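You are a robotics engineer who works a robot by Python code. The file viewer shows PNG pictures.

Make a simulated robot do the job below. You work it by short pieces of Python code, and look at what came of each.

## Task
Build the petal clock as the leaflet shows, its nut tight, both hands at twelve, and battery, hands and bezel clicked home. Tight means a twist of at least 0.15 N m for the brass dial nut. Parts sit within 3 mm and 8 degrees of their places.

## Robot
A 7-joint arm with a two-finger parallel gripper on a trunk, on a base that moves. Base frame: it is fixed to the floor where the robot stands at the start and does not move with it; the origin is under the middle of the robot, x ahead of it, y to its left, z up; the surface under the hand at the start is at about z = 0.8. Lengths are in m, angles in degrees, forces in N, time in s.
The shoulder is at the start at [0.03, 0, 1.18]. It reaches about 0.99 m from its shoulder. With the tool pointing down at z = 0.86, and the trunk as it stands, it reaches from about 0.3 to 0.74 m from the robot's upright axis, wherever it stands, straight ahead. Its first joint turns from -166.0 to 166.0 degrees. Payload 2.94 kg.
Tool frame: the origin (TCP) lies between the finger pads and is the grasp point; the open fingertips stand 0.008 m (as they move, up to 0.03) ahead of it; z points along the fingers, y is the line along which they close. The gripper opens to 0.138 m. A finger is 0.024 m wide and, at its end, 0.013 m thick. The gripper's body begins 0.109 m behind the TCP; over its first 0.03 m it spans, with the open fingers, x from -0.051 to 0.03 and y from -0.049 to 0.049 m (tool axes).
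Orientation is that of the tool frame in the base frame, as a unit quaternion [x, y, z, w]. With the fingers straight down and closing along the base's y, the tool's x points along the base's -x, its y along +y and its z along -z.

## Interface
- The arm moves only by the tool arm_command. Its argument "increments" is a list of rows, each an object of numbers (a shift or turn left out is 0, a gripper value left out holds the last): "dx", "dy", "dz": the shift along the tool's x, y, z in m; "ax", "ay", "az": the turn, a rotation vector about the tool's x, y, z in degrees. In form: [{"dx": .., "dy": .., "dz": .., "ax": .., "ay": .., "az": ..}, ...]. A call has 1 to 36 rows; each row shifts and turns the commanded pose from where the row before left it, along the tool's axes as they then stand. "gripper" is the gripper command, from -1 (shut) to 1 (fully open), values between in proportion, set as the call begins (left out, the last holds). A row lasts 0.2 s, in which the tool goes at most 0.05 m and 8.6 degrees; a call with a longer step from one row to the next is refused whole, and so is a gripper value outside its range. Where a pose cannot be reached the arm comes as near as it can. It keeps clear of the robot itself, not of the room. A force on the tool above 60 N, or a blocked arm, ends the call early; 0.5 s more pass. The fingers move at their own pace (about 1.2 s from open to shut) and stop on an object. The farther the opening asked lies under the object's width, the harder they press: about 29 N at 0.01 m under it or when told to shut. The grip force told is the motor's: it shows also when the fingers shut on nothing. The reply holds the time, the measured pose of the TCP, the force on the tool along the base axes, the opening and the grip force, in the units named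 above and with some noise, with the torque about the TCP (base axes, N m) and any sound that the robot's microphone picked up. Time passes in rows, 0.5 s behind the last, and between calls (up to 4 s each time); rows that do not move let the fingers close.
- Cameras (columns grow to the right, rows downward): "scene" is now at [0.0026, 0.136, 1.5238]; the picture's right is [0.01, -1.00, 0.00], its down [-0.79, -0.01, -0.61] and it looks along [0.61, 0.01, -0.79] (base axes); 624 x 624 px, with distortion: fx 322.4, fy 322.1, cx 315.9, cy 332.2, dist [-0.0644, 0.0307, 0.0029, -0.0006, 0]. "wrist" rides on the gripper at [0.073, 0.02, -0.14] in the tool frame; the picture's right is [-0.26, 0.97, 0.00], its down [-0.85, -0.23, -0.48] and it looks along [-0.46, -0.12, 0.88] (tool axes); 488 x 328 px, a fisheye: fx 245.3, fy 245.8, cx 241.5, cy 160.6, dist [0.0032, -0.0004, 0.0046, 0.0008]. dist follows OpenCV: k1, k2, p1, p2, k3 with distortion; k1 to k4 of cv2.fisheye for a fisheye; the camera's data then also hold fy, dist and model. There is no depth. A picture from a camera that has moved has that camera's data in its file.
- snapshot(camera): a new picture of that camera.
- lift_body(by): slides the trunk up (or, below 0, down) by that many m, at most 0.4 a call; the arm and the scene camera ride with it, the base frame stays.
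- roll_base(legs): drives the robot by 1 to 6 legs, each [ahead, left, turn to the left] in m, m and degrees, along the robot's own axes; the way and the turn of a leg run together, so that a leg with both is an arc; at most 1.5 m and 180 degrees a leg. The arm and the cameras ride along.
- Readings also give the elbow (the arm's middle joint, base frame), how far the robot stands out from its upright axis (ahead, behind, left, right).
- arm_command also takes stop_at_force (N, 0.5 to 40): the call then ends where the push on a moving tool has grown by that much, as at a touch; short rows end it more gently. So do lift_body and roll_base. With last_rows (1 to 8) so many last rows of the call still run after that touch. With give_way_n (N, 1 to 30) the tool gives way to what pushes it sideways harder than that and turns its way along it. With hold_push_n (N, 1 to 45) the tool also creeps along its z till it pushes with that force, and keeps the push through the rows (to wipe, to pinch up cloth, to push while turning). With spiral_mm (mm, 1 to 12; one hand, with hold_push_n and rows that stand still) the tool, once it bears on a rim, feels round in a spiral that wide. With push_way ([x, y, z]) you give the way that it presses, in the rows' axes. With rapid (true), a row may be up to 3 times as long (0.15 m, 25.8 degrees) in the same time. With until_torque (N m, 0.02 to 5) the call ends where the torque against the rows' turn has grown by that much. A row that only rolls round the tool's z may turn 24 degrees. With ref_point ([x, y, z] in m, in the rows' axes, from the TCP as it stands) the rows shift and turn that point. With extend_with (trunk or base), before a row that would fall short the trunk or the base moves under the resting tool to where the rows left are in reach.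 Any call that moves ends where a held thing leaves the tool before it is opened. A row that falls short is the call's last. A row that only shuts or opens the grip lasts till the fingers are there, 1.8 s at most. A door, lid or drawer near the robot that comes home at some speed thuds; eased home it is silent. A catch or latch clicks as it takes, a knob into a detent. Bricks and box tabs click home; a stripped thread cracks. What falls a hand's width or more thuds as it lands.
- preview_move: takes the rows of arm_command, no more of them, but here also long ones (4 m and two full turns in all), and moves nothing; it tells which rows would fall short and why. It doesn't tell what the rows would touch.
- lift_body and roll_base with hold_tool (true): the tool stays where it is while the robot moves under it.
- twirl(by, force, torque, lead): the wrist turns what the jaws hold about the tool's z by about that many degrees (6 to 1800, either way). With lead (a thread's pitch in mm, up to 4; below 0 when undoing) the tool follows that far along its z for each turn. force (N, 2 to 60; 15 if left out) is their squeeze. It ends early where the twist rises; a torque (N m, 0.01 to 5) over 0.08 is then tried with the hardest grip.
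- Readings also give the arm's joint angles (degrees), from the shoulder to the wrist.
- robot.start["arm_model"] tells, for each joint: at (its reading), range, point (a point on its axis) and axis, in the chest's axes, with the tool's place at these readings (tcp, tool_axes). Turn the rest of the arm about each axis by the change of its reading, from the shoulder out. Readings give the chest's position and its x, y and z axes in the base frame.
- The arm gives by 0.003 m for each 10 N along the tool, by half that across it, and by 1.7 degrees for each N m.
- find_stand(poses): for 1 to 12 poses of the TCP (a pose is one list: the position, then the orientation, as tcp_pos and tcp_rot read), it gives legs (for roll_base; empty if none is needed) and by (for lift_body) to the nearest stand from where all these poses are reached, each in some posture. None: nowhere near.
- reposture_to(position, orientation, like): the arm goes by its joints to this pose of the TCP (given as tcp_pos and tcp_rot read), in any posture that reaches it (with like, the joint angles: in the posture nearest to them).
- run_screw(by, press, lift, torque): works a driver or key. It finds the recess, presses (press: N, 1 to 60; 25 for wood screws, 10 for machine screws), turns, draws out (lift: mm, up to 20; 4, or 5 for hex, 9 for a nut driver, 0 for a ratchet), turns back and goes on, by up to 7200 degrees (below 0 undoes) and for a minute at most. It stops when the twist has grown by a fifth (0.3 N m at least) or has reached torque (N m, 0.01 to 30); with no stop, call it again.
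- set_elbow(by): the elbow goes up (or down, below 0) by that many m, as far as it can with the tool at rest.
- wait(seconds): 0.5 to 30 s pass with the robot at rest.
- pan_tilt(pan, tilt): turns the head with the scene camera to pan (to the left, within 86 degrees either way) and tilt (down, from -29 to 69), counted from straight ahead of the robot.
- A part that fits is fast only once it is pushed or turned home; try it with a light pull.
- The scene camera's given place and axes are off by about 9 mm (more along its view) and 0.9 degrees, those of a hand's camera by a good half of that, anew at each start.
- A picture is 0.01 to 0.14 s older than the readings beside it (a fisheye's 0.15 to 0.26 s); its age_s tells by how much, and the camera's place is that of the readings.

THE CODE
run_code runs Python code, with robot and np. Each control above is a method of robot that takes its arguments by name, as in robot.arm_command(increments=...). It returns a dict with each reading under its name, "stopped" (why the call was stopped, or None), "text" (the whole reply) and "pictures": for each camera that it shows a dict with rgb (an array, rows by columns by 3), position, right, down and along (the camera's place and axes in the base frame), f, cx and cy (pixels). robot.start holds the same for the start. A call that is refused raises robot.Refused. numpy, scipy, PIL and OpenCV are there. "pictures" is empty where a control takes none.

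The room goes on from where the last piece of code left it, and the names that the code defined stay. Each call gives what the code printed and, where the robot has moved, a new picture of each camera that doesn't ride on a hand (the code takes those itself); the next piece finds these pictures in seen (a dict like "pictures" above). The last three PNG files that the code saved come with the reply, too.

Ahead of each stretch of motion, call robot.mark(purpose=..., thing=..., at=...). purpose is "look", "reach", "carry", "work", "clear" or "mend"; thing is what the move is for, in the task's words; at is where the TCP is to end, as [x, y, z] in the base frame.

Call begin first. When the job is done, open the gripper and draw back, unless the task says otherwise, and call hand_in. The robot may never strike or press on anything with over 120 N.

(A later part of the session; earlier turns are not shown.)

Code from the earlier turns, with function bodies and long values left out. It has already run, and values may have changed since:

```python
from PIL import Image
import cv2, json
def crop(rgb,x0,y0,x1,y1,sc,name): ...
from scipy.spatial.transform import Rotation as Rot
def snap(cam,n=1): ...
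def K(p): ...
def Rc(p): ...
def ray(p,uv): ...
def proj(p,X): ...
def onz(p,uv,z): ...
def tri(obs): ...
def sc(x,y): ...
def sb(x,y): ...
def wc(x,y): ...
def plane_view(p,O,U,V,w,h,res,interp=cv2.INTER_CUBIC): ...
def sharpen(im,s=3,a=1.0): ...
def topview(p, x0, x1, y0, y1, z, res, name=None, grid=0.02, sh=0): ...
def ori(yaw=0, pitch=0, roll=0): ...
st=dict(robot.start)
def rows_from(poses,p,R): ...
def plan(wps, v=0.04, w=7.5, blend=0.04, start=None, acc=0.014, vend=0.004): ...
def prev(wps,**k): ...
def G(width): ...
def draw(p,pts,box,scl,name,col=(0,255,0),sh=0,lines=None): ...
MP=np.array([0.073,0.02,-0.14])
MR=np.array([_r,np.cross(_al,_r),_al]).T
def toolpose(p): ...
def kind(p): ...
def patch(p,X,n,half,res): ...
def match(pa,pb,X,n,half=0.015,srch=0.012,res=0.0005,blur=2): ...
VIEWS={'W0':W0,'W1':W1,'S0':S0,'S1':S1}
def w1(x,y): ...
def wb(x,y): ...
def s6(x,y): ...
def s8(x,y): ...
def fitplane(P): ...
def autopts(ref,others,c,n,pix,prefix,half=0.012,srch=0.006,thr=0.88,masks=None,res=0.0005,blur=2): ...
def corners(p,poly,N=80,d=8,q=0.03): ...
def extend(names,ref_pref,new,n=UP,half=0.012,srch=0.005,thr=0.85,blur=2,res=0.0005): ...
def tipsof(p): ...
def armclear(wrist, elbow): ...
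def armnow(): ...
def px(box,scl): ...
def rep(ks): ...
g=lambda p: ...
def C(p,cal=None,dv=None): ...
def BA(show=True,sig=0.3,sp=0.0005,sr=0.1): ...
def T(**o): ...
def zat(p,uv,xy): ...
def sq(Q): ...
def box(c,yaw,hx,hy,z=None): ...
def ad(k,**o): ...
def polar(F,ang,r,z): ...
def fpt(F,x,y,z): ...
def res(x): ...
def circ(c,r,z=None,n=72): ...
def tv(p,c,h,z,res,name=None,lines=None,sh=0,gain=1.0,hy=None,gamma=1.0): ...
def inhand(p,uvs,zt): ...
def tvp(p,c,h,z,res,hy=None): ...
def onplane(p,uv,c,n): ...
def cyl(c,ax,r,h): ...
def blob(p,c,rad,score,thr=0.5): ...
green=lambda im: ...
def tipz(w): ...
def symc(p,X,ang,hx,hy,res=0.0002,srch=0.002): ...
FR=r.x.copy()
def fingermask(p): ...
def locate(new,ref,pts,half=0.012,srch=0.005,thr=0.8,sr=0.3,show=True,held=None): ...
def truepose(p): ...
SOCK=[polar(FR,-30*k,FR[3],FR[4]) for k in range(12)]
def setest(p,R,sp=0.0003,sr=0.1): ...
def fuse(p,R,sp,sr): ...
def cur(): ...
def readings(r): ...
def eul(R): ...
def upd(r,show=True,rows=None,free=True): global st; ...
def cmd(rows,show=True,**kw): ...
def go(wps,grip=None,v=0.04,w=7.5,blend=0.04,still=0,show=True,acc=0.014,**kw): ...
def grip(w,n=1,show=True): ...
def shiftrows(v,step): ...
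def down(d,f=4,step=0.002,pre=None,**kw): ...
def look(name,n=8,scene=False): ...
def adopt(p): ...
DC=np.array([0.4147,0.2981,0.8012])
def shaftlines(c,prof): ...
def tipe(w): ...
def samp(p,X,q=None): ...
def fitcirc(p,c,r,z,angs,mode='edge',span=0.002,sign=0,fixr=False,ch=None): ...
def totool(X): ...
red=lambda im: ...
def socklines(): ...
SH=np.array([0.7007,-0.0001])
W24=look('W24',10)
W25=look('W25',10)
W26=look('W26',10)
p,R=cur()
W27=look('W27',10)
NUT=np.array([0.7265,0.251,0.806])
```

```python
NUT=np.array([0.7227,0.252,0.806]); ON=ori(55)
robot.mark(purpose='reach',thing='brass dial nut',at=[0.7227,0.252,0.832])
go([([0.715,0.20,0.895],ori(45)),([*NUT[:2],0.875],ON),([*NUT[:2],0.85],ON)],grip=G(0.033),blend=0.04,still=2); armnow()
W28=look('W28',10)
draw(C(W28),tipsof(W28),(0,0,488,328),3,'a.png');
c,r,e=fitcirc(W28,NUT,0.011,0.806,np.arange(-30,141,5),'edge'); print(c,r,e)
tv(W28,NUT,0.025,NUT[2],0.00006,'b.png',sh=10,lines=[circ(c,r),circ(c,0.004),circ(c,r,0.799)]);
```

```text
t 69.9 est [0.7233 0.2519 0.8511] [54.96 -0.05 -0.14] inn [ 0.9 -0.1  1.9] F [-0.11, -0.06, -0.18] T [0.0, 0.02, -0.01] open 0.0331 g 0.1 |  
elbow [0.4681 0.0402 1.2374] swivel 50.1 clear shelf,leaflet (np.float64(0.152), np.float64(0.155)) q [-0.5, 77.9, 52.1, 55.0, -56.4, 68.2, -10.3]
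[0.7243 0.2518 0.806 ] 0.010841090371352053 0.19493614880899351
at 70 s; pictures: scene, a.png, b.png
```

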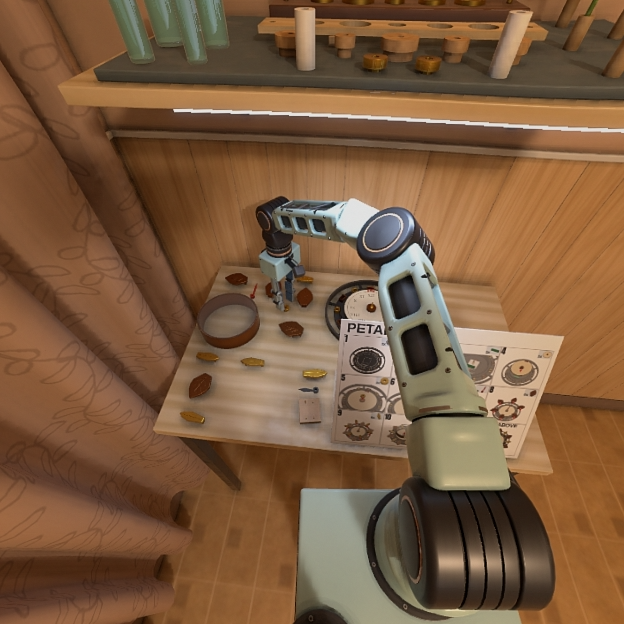

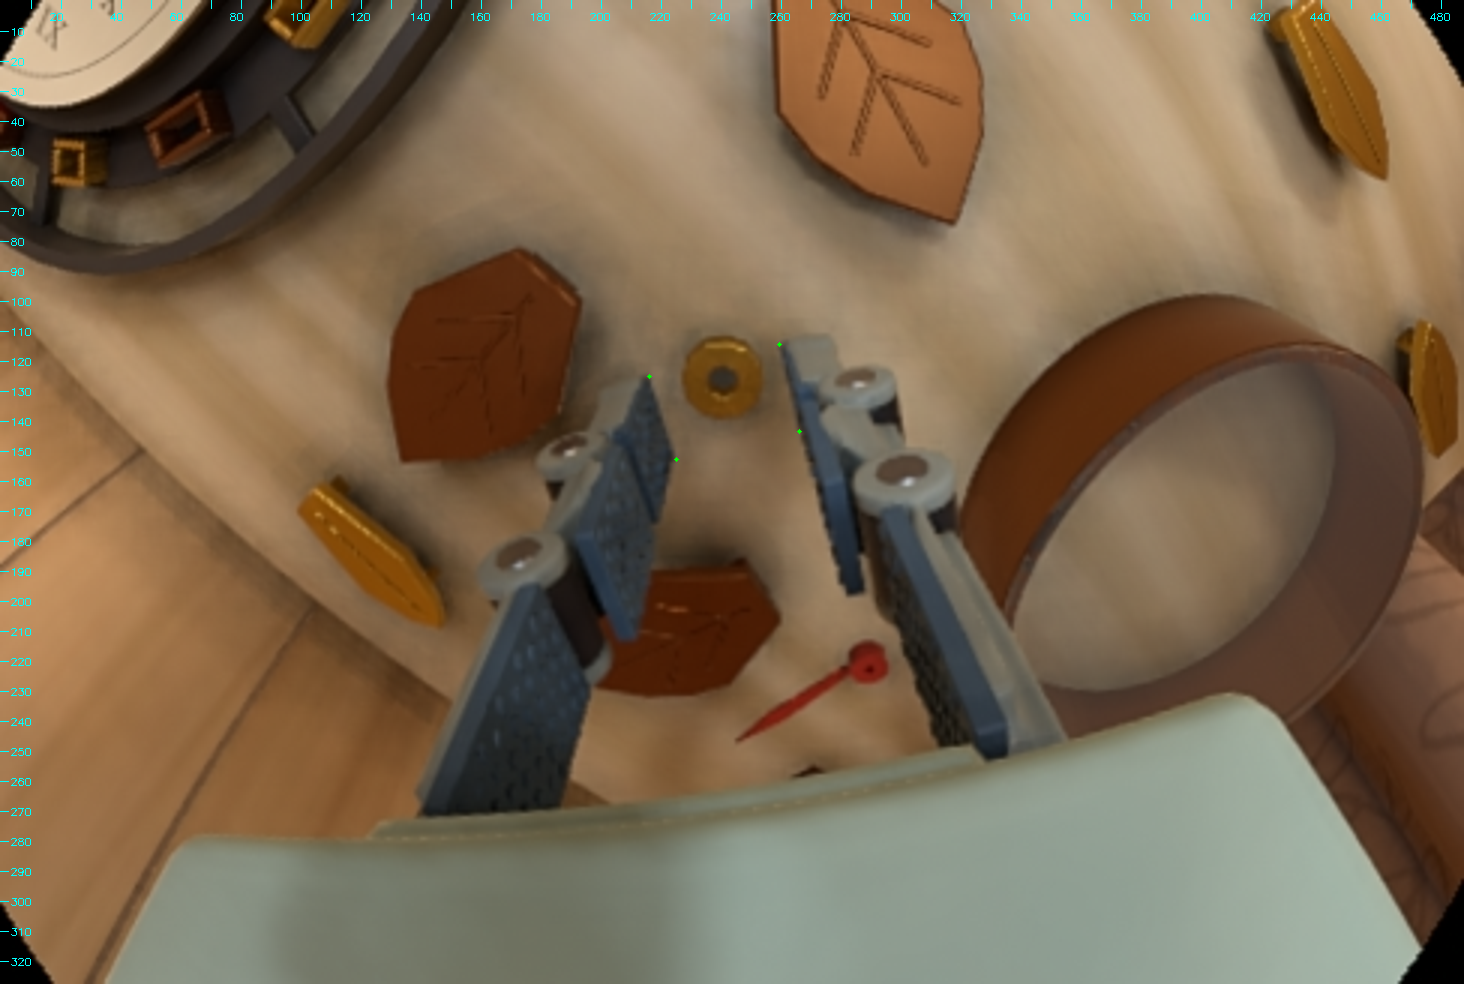

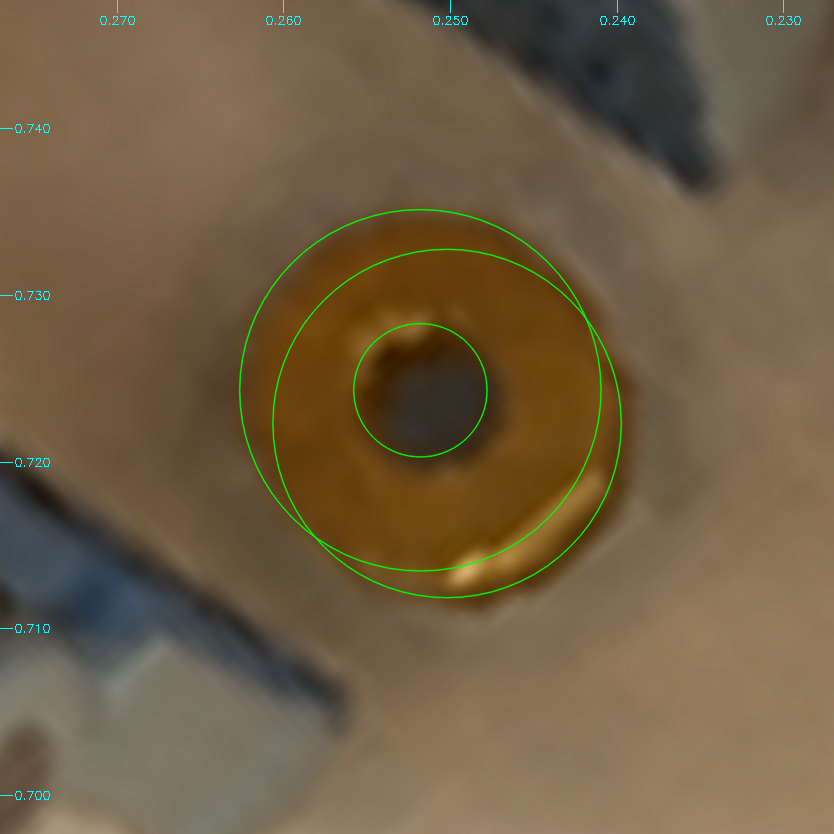

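```python
go([([0.7238,0.2513,0.842],ON),([0.7238,0.2513,0.8325],None)],v=0.005,acc=0.01,still=1,stop_at_force=3)
W29=look('W29',8)
c,r,e=fitcirc(W29,[0.7238,0.2513],0.011,0.806,np.arange(0,111,5),'edge',fixr=True); print(c,r,e,totool(c))
if np.linalg.norm(totool(c)[:2])<0.002 and e<0.3:
    r=grip(0.010); W30=look('W30',8)
    draw(C(W30),tipsof(W30),(205,105,275,160),14,'a.png');
else: draw(C(W29),tipsof(W29),(0,0,488,328),3,'a.png');
```

```text
t 71.1 est [0.7233 0.2512 0.8319] [54.96 -0.02 -0.06] inn [-1.3 -0.3 -1.5] F [-0.3, -0.7, 0.2] T [0.02, 0.02, -0.02] open 0.0331 g 0.1 |  
[0.7239 0.2518 0.806 ] 0.011000058583262754 0.2915357571533781 [-0.0009 -0.0001  0.0259]
t 71.9 est [0.7233 0.2512 0.8319] [54.96 -0.02 -0.06] inn [-0.6 -0.1 -0.9] F [-0.16, 0.19, -0.03] T [0.01, -0.01, 0.0] open 0.023 g 28.7 |
at 72 s; pictures: scene, a.png
```

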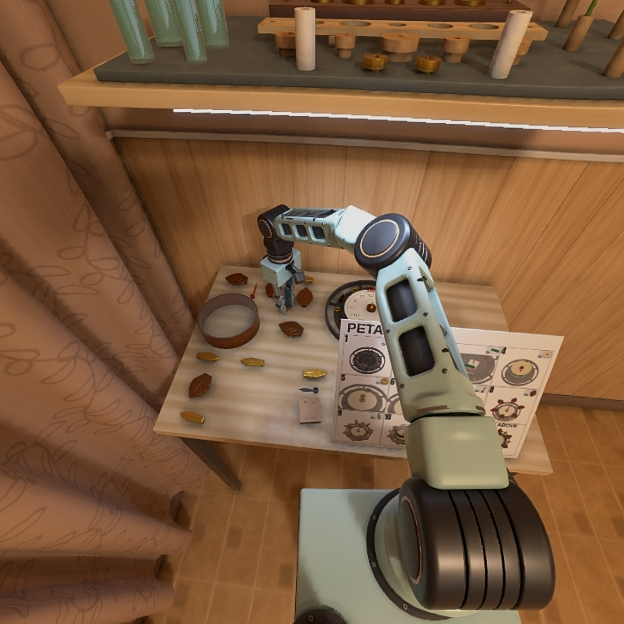

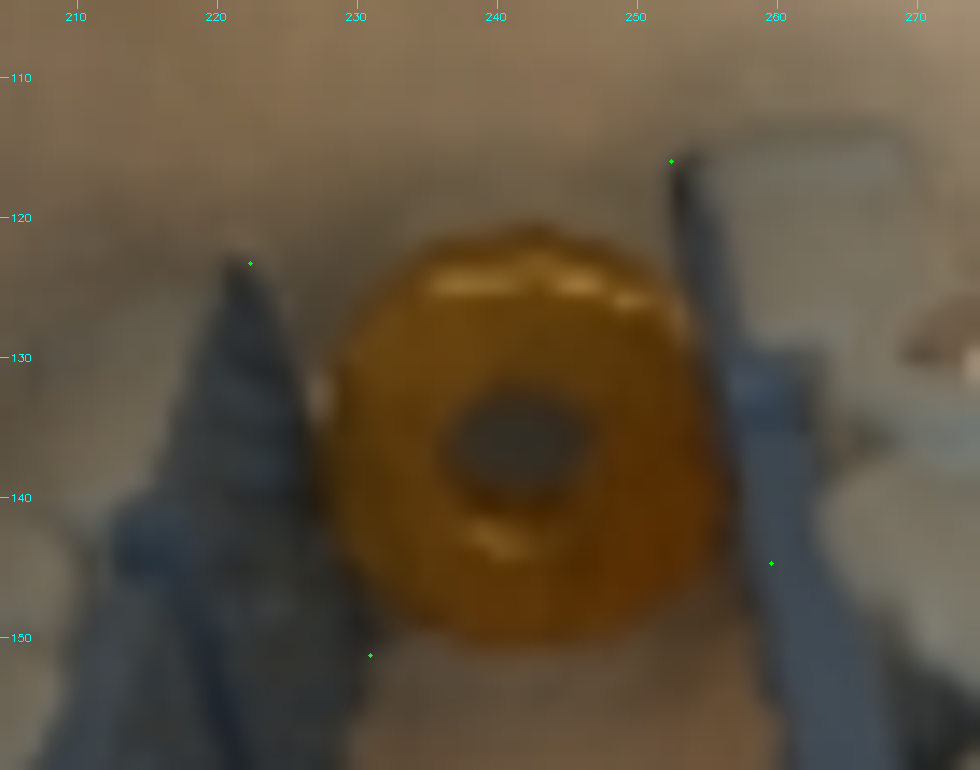

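```python
robot.mark(purpose='carry',thing='brass dial nut',at=[0.7007,0.0,0.874])
p,R=cur(); O2=ori(115)
go([([p[0],p[1]-0.003,0.90],ori(62)),([*SH,0.908],O2),([*SH,0.897],O2)],blend=0.04,still=2); armnow()
W31=look('W31',10)
DIAL=[polar(FR,-30*k,0.055,0.829) for k in range(12)]
locate('W31',['W27','W14','W23'],SOCK+DIAL,half=0.010,thr=0.75); print(truepose(W31)[0],eul(truepose(W31)[1]))
draw(C(W31),None,(0,0,488,328),3,'a.png',lines=socklines());
t,R=truepose(W31)
draw(C(W31),None,(205,105,275,160),14,'b.png',lines=[circ(t+R.apply([-0.0009,0,0.0259]),0.011),circ(t+R.apply([-0.0009,0,0.0259]),0.0044),circ(t+R.apply([-0.0009,0,0.0329]),0.0044),circ(SH,0.014,0.836)]);
```

```text
t 75.0 est [ 0.7008 -0.0008  0.8962] [115.15   0.09  -0.04] inn [ 0.2 -1.1 -1.3] F [-0.35, 0.17, -0.51] T [-0.02, -0.03, -0.03] open 0.023 g 28.8 |  
elbow [ 0.4113 -0.1596  1.289 ] swivel 55.0 clear shelf,leaflet (np.float64(0.118), np.float64(0.188)) q [34.3, 69.8, 60.6, 79.1, -62.3, 67.2, -81.5]
locate W31 5 rms 0.35 dv [-0.21 -0.94  0.05 -0.13 -0.22 -0.16] tip err mm [ 0.64 -1.3  -0.18]
[ 0.7014 -0.0021  0.896 ] [114.99  -0.12  -0.18]
at 75 s; pictures: scene, a.png, b.png
```

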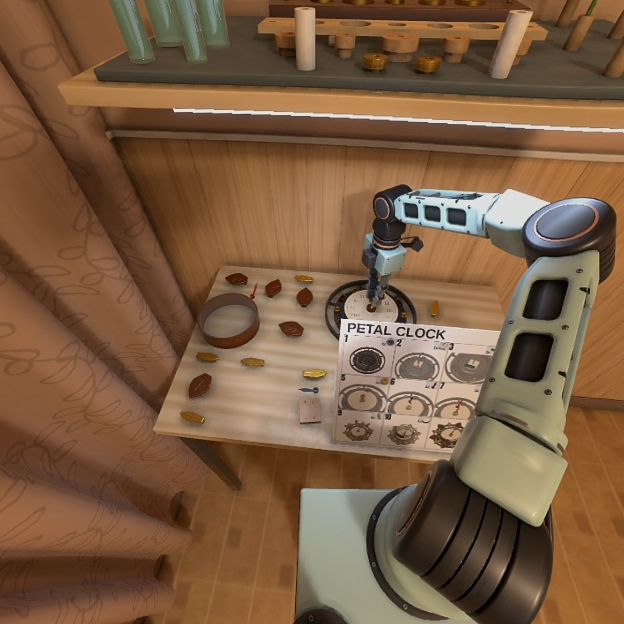

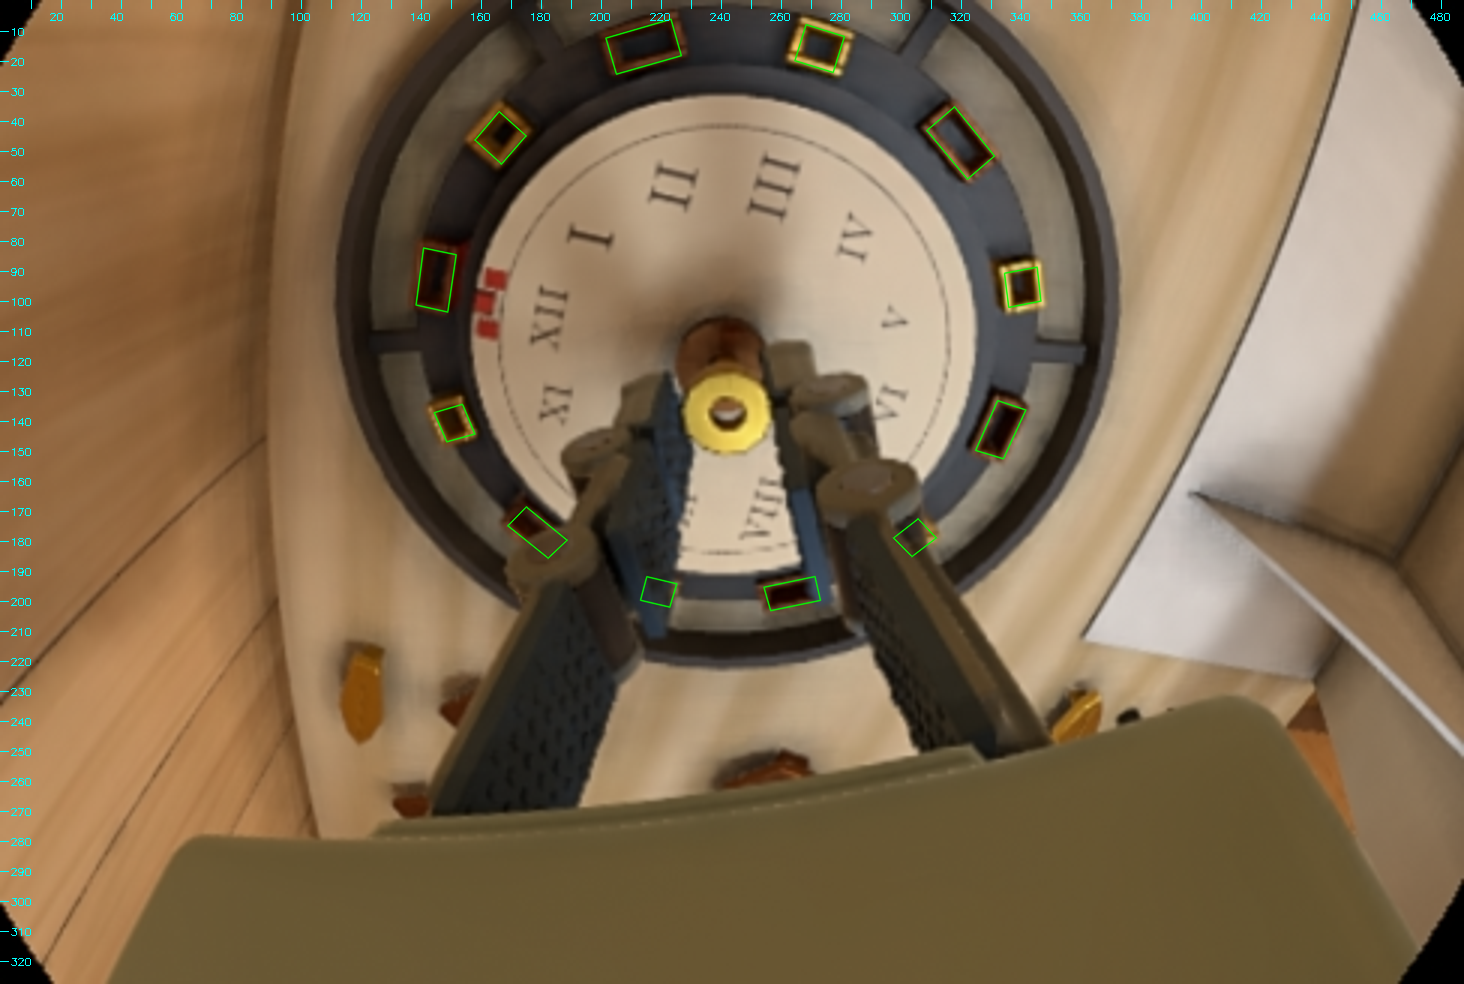

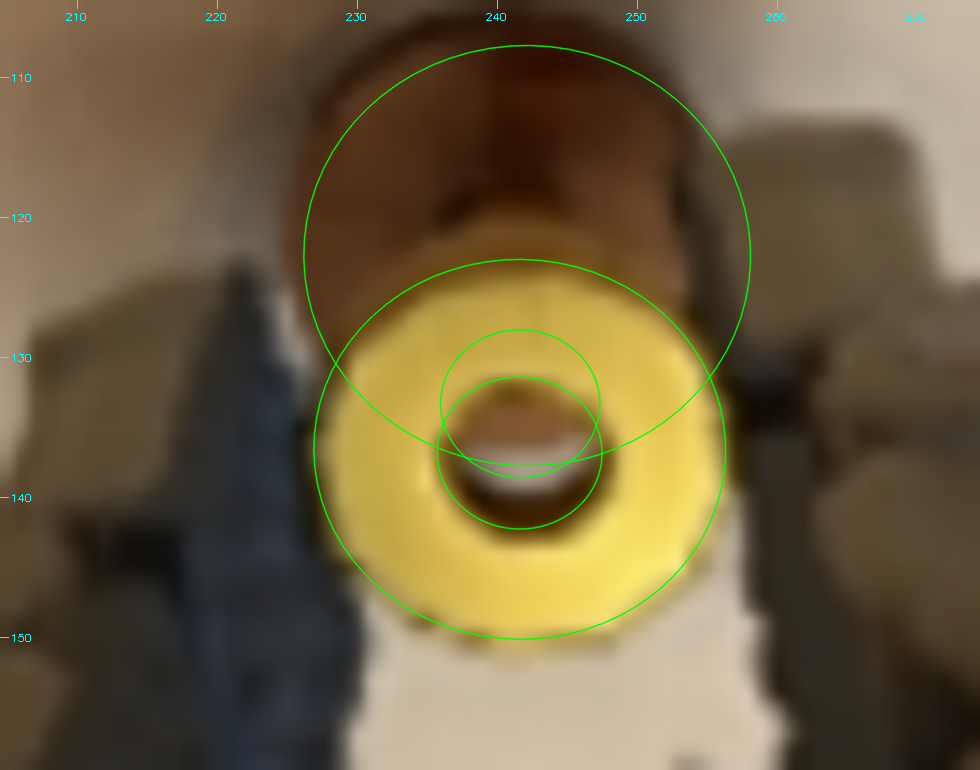

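```python
def dialpose(p,c,z,angs,yaw):
    for i in range(3):
        c,r,e=fitcirc(p,c,0.069,z,angs,'dark'); o=C(p)['position']; c=o+(c-o)*0.069/r; z=c[2]
    m=[blob(p,polar([*c[:2],yaw],a,0.0728,z),4,red) for a in(6.3,-6.3)]; d=onz(C(p),m,z).mean(0)-c
    return c,np.degrees(np.arctan2(d[1],d[0]))
A=np.r_[np.arange(75,265,4),np.arange(-15,8,3)]
DP=dialpose(W27,SH,0.829,A,-4.6); print(DP,dialpose(W26,SH,0.829,A,-4.6))
def moved(p,a,b):
    q=dict(p); t,R=truepose(p); D=Rot.from_euler('z',b[1]-a[1],degrees=True); t=b[0]+D.apply(t-a[0]); R=D*R
    q['position']=t+R.apply(MP); q['right'],q['down'],q['along']=(R.as_matrix()@MR).T; q['dv']=np.zeros(6); return q
for v,an in [('W20',A),('W12',np.arange(-30,280,4)),('W11',np.arange(-30,280,4))]:
    a=dialpose(VIEWS[v],DC,0.8012,an,-5); print(v,a); VIEWS['D'+v]=moved(VIEWS[v],a,DP)
DIAL=[polar([*DP[0][:2],DP[1]],-30*k,0.057,DP[0][2]) for k in range(12)]
def locd(v,**k): return locate(v,['DW12','DW11','DW20'],DIAL,half=0.0135,srch=0.004,thr=0.8,**k)
def fingermask(p):
    m=np.zeros((328,488),np.uint8); w=p.get('opening',0.03); t,R=toolpose(p); q=C(p,None,np.zeros(6))
    for s in(-1,1):
        for (z0,y0,y1),(z1,y2,y3) in [((tipz(w),w/2,w/2+.014),(-0.01,w/2,w/2+.022)),((-0.01,w/2,w/2+.022),(-0.05,w/2,w/2+.026)),((-0.05,w/2,w/2+.026),(-0.11,0.01,0.05))]:
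            P=[[x,s*y,z] for x in(-.014,.016) for (y,z) in[(y0,z0),(y1,z0),(y2,z1),(y3,z1)]]
            cv2.fillConvexPoly(m,cv2.convexHull(proj(q,t+R.apply(P)).astype(np.int32)),255)
    cv2.fillPoly(m,[np.array([(0,275),(120,270),(320,243),(415,226),(488,260),(488,328),(0,328)])],255)
    return m
for v in ['W27','W26','W31']: o=truepose(VIEWS[v])[0]; locd(v); print(o,truepose(VIEWS[v])[0],eul(truepose(VIEWS[v])[1]))
print(fitcirc(W31,SH,0.069,DP[0][2],np.r_[np.arange(190,385,4),np.arange(100,120,3)],'dark'))
t,R=truepose(W31); c,r,e=fitcirc(W31,t+R.apply([-0.0014,0,0.0259]),0.0044,t[2]-0.0259,np.arange(0,360,10),'edge',span=0.0012,sign=1); NH=R.inv().apply(c-t); print('nut hole',NH,r,e)
SH=np.array([0.7010,-0.0003]); PROF=[(0.004,0.8415),(0.0026,0.8495),(0.0015,0.8565)]
ims=[]
for v in ['W10','W19','W26','W27']:
    u=proj(C(VIEWS[v]),[*SH,0.845])[0].astype(int); ims.append(draw(C(VIEWS[v]),None,(u[0]-11,u[1]-14,u[0]+11,u[1]+14),16,None,lines=shaftlines(SH,PROF)))
Image.fromarray(np.hstack(ims)).save('a.png')
```

```text
(array([ 0.7017, -0.0001,  0.8295]), np.float64(-4.576248257484624)) (array([0.7017, 0.    , 0.8293]), np.float64(-4.442911835479902))
W20 (array([0.4149, 0.2984, 0.8018]), np.float64(-5.030069713495868))
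W12 (array([0.4148, 0.2981, 0.8008]), np.float64(-5.079629692702136))
W11 (array([0.4144, 0.2978, 0.8014]), np.float64(-5.0172121567252))
locate W27 3 rms 0.04 dv [-0.16 -0.1   0.42  0.    0.   -0.11] tip err mm [-0.23 -0.23  0.42]
[ 0.7019 -0.0002  0.8981] [ 0.702  -0.0002  0.8986] [-4.58 -0.12 -0.03]
locate: too few 1
[0.7022 0.0001 0.8613] [0.7022 0.0003 0.8626] [-4.5  -0.09 -0.05]
locate W31 2 rms 0.03 dv [-0.01 -0.35 -0.44 -0.04  0.02 -0.07] tip err mm [ 0.02 -0.45 -0.49]
[ 0.7014 -0.0021  0.896 ] [ 0.7009 -0.0013  0.8957] [115.08   0.06  -0.01]
(array([ 0.7015, -0.0001,  0.8295]), np.float64(0.068919782518517), np.float64(0.07213213503720617))
nut hole [-0.0014  0.0003  0.0259] 0.004700783918357849 0.08665230394879017
at 75 s; pictures: a.png
```

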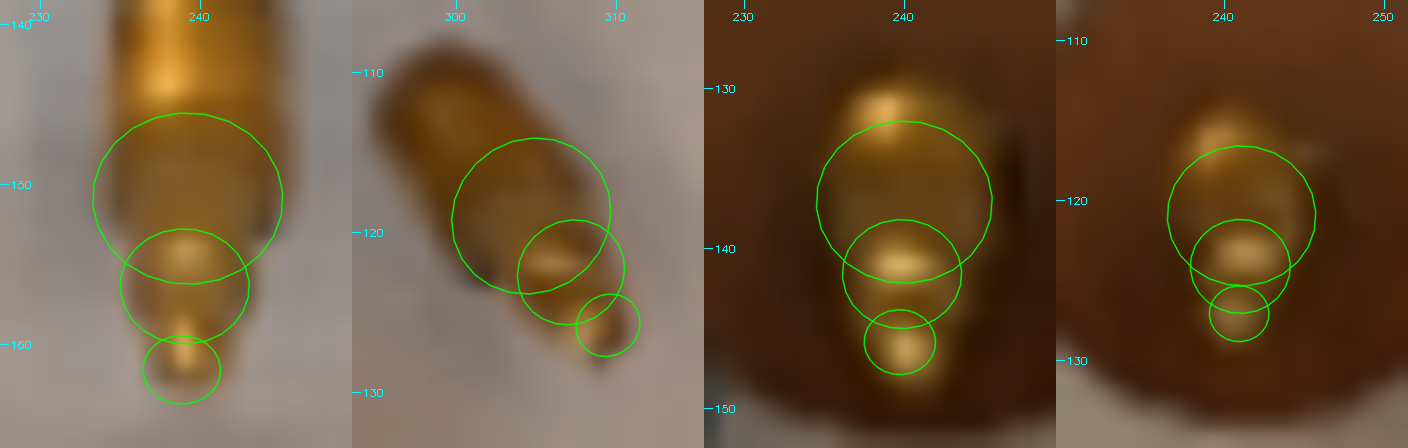

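```python
def locc(v,show=True,yaw=True):
    p=VIEWS[v]; p['dv']=np.zeros(6); m=cv2.dilate(fingermask(p),np.ones((5,5),np.uint8))
    def ok(X):
        uv=proj(C(p),X).round().astype(int); g=(uv[:,0]>3)&(uv[:,0]<484)&(uv[:,1]>3)&(uv[:,1]<324); uv=np.clip(uv,0,[487,327]); return g&(m[uv[:,1],uv[:,0]]==0)
    an=np.arange(0,360,3.); an=an[ok([polar([*DP[0][:2],0],a,0.069,DP[0][2]) for a in an])]
    c,z=DP[0],DP[0][2]
    for i in range(3):
        c,r,e=fitcirc(p,c,0.069,z,an,'dark',span=0.003 if i==0 else 0.0015); o=C(p)['position']; c=o+(c-o)*0.069/r; z=c[2]
    dy=0; M=[polar([*c[:2],DP[1]],a,0.0728,z) for a in(6.3,-6.3)]
    if yaw and ok(M).all():
        d=onz(C(p),[blob(p,X,4,red) for X in M],z).mean(0)-c; dy=DP[1]-np.degrees(np.arctan2(d[1],d[0]))
    D=Rot.from_euler('z',dy,degrees=True); p['dv']=np.r_[DP[0]+D.apply(o-c)-o,0,0,np.radians(dy)]
    if show: print('locc',v,len(an),'res',round(e,3),'shift mm',np.round((DP[0]-c)*1000,2),'dyaw',round(dy,2),'->',truepose(p)[0],eul(truepose(p)[1]))
locc('W31'); adopt(W31)
SH=np.array([0.7011,-0.0003])
NH=np.array([-0.0013,0.0002,0.029]); tg=SH-O2.apply(NH)[:2]; print(tg)
go([([*tg,0.893],O2),([*tg,0.880],None)],v=0.004,acc=0.01,still=2,stop_at_force=2.5)
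W32=look('W32',10); locc('W32'); adopt(W32); print('nut centre',cur()[0]+cur()[1].apply(NH))
draw(C(W32),None,(215,110,270,160),16,'b.png',lines=shaftlines(SH,PROF[1:]));
```

```text
locc W31 82 res 0.068 shift mm [ 0.26 -0.62 -0.37] dyaw 0.05 -> [ 0.7011 -0.0014  0.8958] [115.21   0.09  -0.04]
[ 0.7018 -0.0014]
t 76.6 est [ 0.7015 -0.0013  0.8801] [115.09   0.04  -0.03] inn [-1.4  0.3  0.4] F [0.1, 0.21, -0.34] T [0.04, 0.0, -0.02] open 0.023 g 29.1 |  
locc W32 80 res 0.069 shift mm [-0.17  0.92  0.61] dyaw 0.05 -> [ 0.7013 -0.0004  0.8807] [115.14   0.04  -0.03]
nut centre [0.7006 0.0007 0.8517]
at 77 s; pictures: scene, b.png
```

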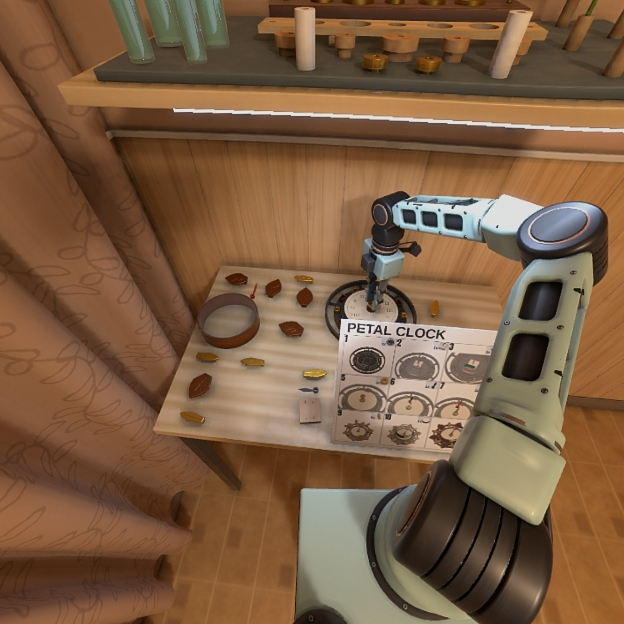

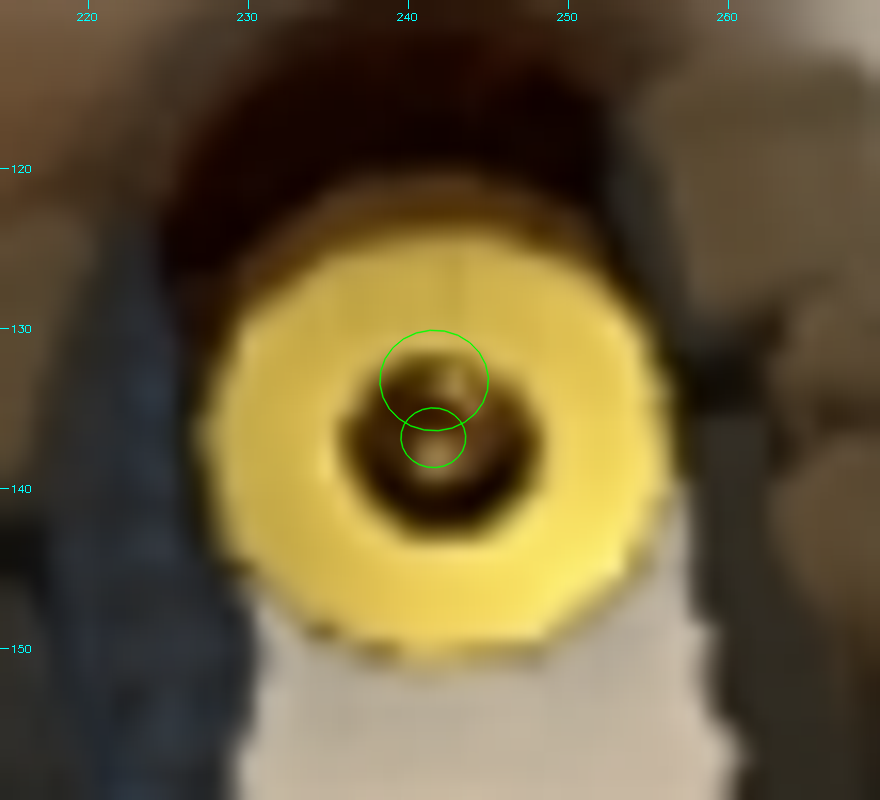

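```python
r=down(0.012,3,step=0.001,pre=[0.0003,-0.0007,-0.0005])
W33=look('W33',10); locc('W33'); adopt(W33); print('nut centre',cur()[0]+cur()[1].apply(NH)); print(st['joint angles'],st["joints allow a turn about the tool's z of"])
draw(C(W33),None,(215,110,270,160),16,'b.png',lines=shaftlines(SH,PROF[1:]));
```

```text
t 78.5 est [ 0.7019 -0.0014  0.8747] [115.14   0.01  -0.1 ] inn None F [0.0, -1.2, -0.4] T [0.02, 0.02, 0.03] open 0.023 g 29.2 | stopped in row 7: the force on the tool changed by as much a {'stopped in row 7': "the force on the tool changed by as much as was asked; the commanded pose now lies on the row's line, as far along as the tool got"}
locc W33 80 res 0.073 shift mm [-0.07  0.37  0.38] dyaw 0.28 -> [ 0.7018 -0.001   0.8751] [115.43   0.01  -0.1 ]
nut centre [0.7011 0.0001 0.8461]
[33.9, 72.0, 60.0, 78.6, -64.1, 66.0, -80.9] [320.0, -90.0]
at 79 s; pictures: scene, b.png
```

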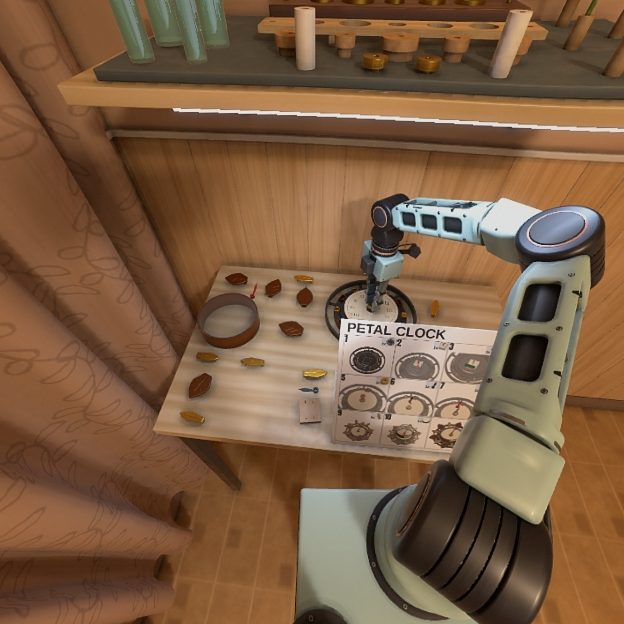

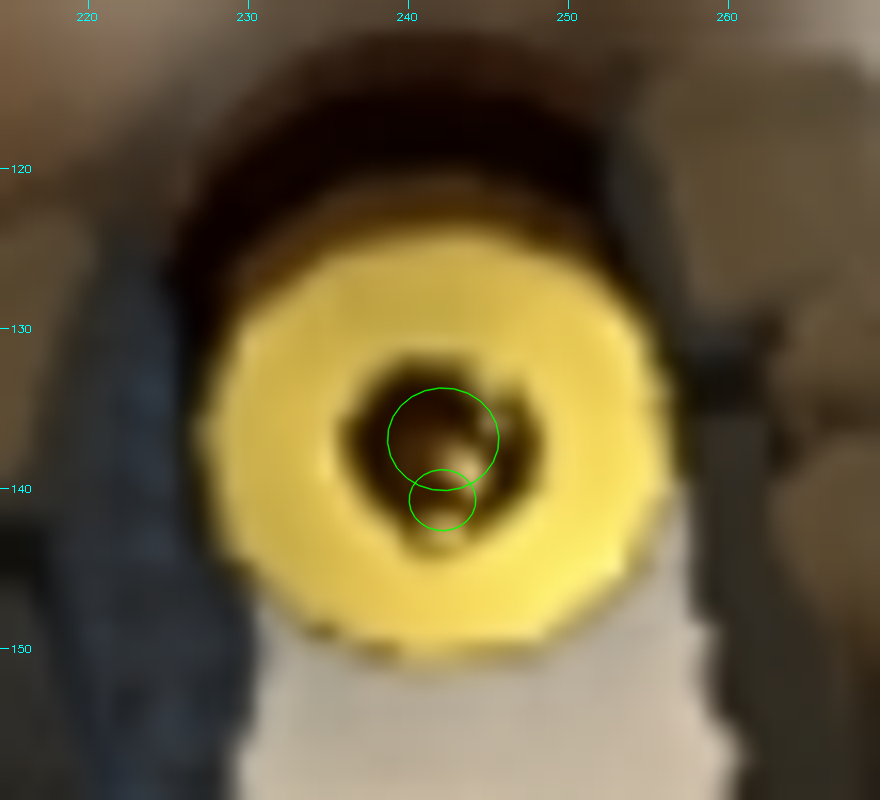

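```python
robot.mark(purpose='work',thing='brass dial nut',at=[0.7011,-0.0003,0.869])
try:
    r=cmd([dict(az=6)]+[dict(az=12)]*19+[dict(az=6)],hold_push_n=3,ref_point=[-0.0013,0.0,0.029],until_torque=0.12)
except robot.Refused as ex:
    print(ex); r=cmd([dict(az=8)]*30,hold_push_n=3,ref_point=[-0.0013,0.0,0.029],until_torque=0.12)
print(r['text'])
W34=look('W34',10); locc('W34'); adopt(W34); print('nut centre',cur()[0]+cur()[1].apply(NH))
draw(C(W34),None,(215,110,270,160),16,'b.png',lines=shaftlines(SH,PROF[1:]));
```

```text
t 83.2 est [0.7016 0.0023 0.8738] [-125.26   -0.09   -0.26] inn None F [-1.6, 0.2, 0.9] T [-0.04, -0.02, -0.01] open 0.023 g 29.1 |  
t: 83.2
tcp_pos: [0.7019, 0.002, 0.8738]
tcp_rot: [0.888, 0.46, 0.0, -0.002]
ft_force: [-1.6, 0.2, 0.9]
torque: [-0.04, -0.02, -0.01]
opening: 0.023
gripper_force: 29.1
joint angles: [6.3, 55.1, 8.7, 78.3, -9.5, 47.4, 130.5]
elbow: [0.4262, -0.021, 1.3589]
joints allow a turn about the tool's z of: [80.0, -330.0]
trunk travel left (down, up): [-0.401, 0.053]
robot x, y, heading: [0.08, 0.0131, -0.2]
stands out: [0.703, 0.283, 0.283, 0.283]
chest position: [0.0803, 0.01, 1.1799]
chest axes: [[1.0, -0.0001, 0.0003], [0.0001, 1.0, 0.0001], [-0.0003, -0.0001, 1.0]]
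head pan, tilt: [0.7, 52.3]
locc W34 80 res 0.08 shift mm [ 0.6  -0.65  0.57] dyaw -0.49 -> [0.7022 0.0017 0.8744] [-125.76   -0.09   -0.26]
nut centre [0.7015 0.0006 0.8454]
at 83 s; pictures: scene, b.png
```

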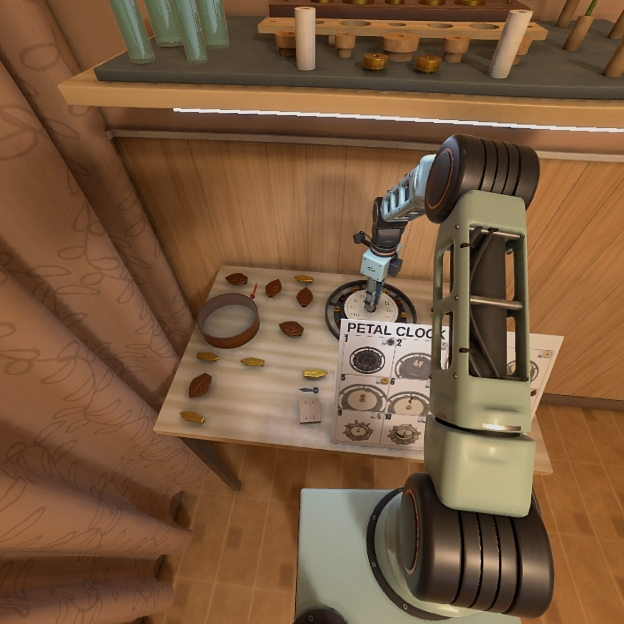

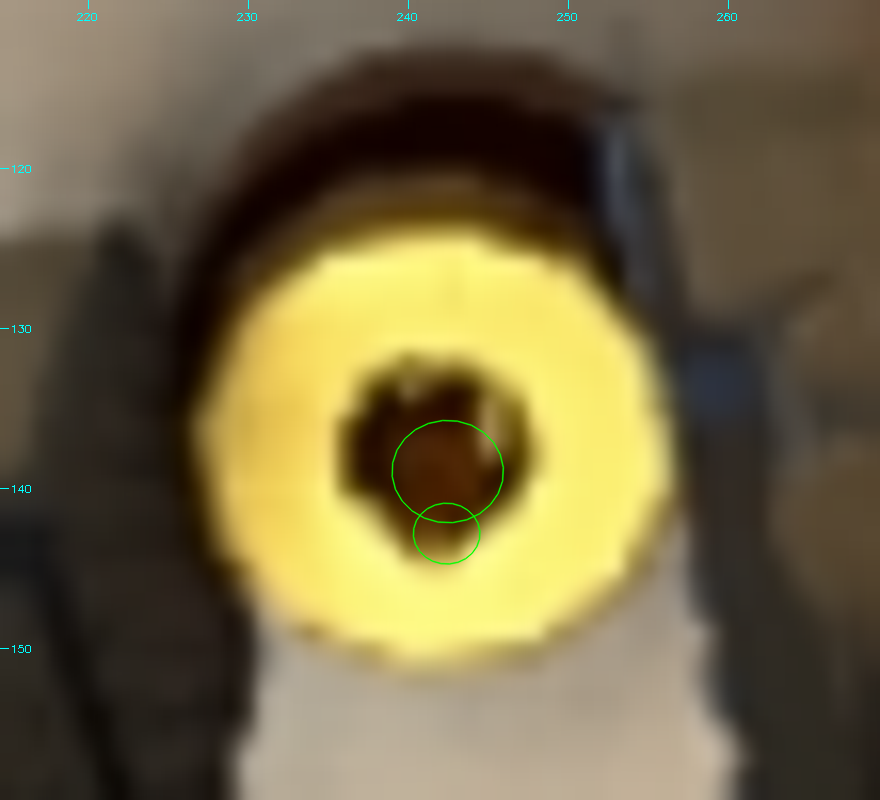

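```python
SH=np.array([0.7011,0.0001])
grip(0.032)
p,R=cur(); v=R.inv().apply(np.r_[SH,0.8748]-p)
cmd([dict(dx=float(v[0]),dy=float(v[1]),dz=float(v[2]),az=-7)]+[dict(az=-20)]*9+[dict(az=-8)]+[dict(dx=0)]); armnow()
W35=look('W35',8); locc('W35'); adopt(W35)
p,R=cur()
if np.linalg.norm(p[:2]-SH)>0.0005: cmd(shiftrows(np.r_[SH-p[:2],0],0.002))
r=upd(robot.twirl(by=720,force=15,torque=0.08,lead=1.25)); print(r['text']); armnow()
W36=look('W36',8); locc('W36'); adopt(W36)
draw(C(W36),tipsof(W36),(205,105,275,160),14,'b.png',lines=shaftlines(SH,PROF[1:]));
```

```text
t 83.8 est [0.7022 0.0017 0.8744] [-125.76   -0.09   -0.26] inn [-0.5  0.4 -0.7] F [-0.13, -0.19, 1.07] T [-0.02, 0.02, -0.01] open 0.0318 g 0.1 |  
t 86.4 est [ 0.701  -0.0003  0.8741] [69.94  0.11  0.11] inn [-0.2 -0.6 -1.1] F [0.4, -0.2, -0.5] T [-0.03, 0.03, -0.01] open 0.0318 g 0.0 |  
elbow [ 0.4186 -0.1315  1.3073] swivel 43.2 clear shelf,leaflet (np.float64(0.103), np.float64(0.19)) q [28.7, 65.6, 47.8, 78.6, -51.9, 58.8, -40.8]
locc W35 81 res 0.065 shift mm [-0.24 -1.31 -1.28] dyaw 0 -> [ 0.7007 -0.0016  0.8729] [69.94  0.11  0.11]
t 86.9 est [0.7012 0.0005 0.8729] [69.95  0.08  0.13] inn [0.6 2.  0.1] F [0.3, -0.1, -0.1] T [0.0, 0.01, 0.0] open 0.0318 g 0.0 |  
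t 123.0 est [ 0.6999 -0.0003  0.8716] [-110.6    -0.57   -0.04] inn None F [-0.01, 0.13, 0.08] T [-0.02, 0.01, 0.0] open 0.0326 g 0.1 |  {'fingers rolled': 720.0, 'strokes': 5}
t: 123.0
tcp_pos: [0.6997, -0.0007, 0.8716]
tcp_rot: [0.822, 0.569, 0.004, -0.003]
ft_force: [-0.3, 0.7, -0.3]
mean force: [-0.01, 0.13, 0.08]
torque: [-0.02, 0.01, 0.0]
opening: 0.0326
gripper_force: 0.1
joint angles: [-7.5, 55.5, -13.9, 79.3, 16.5, 47.1, 98.8]
elbow: [0.4274, 0.0414, 1.3581]
trunk travel left (down, up): [-0.401, 0.053]
robot x, y, heading: [0.0799, 0.0131, -0.2]
stands out: [0.686, 0.283, 0.283, 0.283]
chest position: [0.0799, 0.0106, 1.1801]
chest axes: [[1.0, 0.0, 0.0], [0.0, 1.0, 0.0], [0.0, 0.0, 1.0]]
head pan, tilt: [0.7, 52.3]
fingers rolled: 720.0
strokes: 5
elbow [0.4274 0.0414 1.3581] swivel -10.9 clear shelf,leaflet (np.float64(0.068), np.float64(0.206)) q [-7.5, 55.5, -13.9, 79.3, 16.5, 47.1, 98.8]
locc W36 81 res 0.061 shift mm [ 1.29  0.04 -0.46] dyaw -0.58 -> [ 0.7011 -0.0002  0.8711] [-111.19   -0.57   -0.04]
at 123 s; pictures: scene, b.png
```

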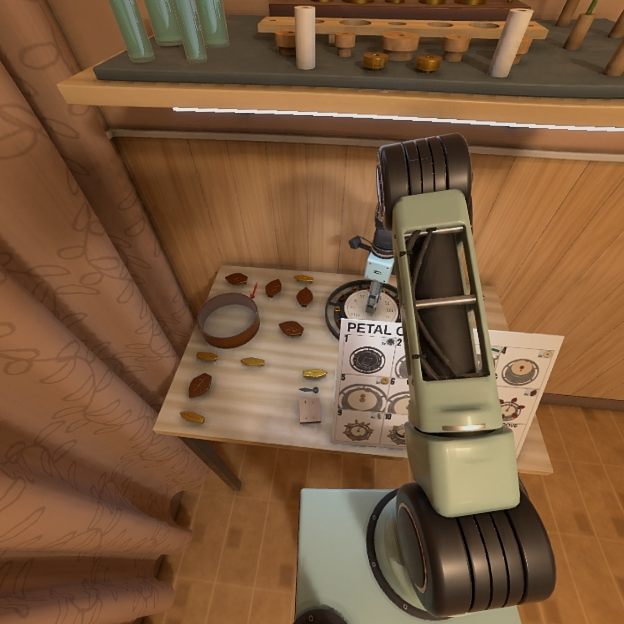

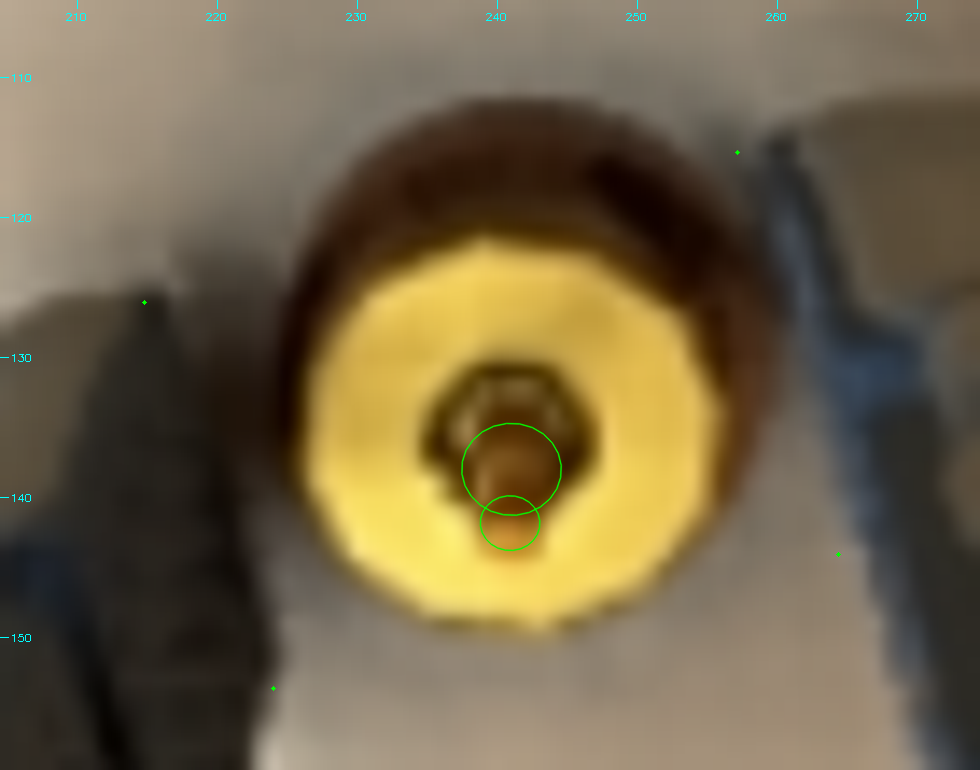

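```python
r=upd(robot.twirl(by=800,force=15,torque=0.08,lead=1.25)); print(r['text']); armnow()
W37=look('W37',8); locc('W37'); adopt(W37)
draw(C(W37),None,(205,105,275,160),14,'b.png',lines=shaftlines(SH,PROF[1:]));
draw(C(W37),None,(0,0,488,328),3,'a.png',lines=socklines());
```

```text
t 161.8 est [ 0.6995 -0.0006  0.871 ] [8.96 0.2  0.37] inn None F [0.26, -0.01, -0.05] T [0.0, 0.0, -0.01] open 0.0326 g 0.1 | the twist at the wrist rose to the torque asked for {'fingers rolled': 459.0, 'strokes': 5}
t: 161.8
tcp_pos: [0.6992, -0.0006, 0.8716]
tcp_rot: [-0.078, 0.997, 0.004, 0.002]
ft_force: [-0.3, 0.0, -0.6]
mean force: [0.26, -0.01, -0.05]
torque: [0.0, 0.0, -0.01]
opening: 0.0326
gripper_force: 0.1
joint angles: [5.8, 54.8, 7.4, 79.3, -7.8, 46.3, -5.1]
elbow: [0.424, -0.0191, 1.3593]
trunk travel left (down, up): [-0.4, 0.054]
robot x, y, heading: [0.0799, 0.0131, -0.2]
stands out: [0.672, 0.283, 0.283, 0.283]
chest position: [0.0799, 0.0106, 1.1801]
chest axes: [[1.0, 0.0, 0.0], [0.0, 1.0, 0.0], [0.0, 0.0, 1.0]]
head pan, tilt: [0.7, 52.3]
fingers rolled: 459.0
strokes: 5
stopped: the twist at the wrist rose to the torque asked for
elbow [ 0.424  -0.0191  1.3593] swivel 6.5 clear shelf,leaflet (np.float64(0.067), np.float64(0.207)) q [5.8, 54.8, 7.4, 79.3, -7.8, 46.3, -5.1]
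locc W37 79 res 0.075 shift mm [ 1.08  0.75 -0.15] dyaw -0.2 -> [0.7006 0.0002 0.8709] [8.76 0.2  0.37]
at 162 s; pictures: scene, b.png, a.png
```

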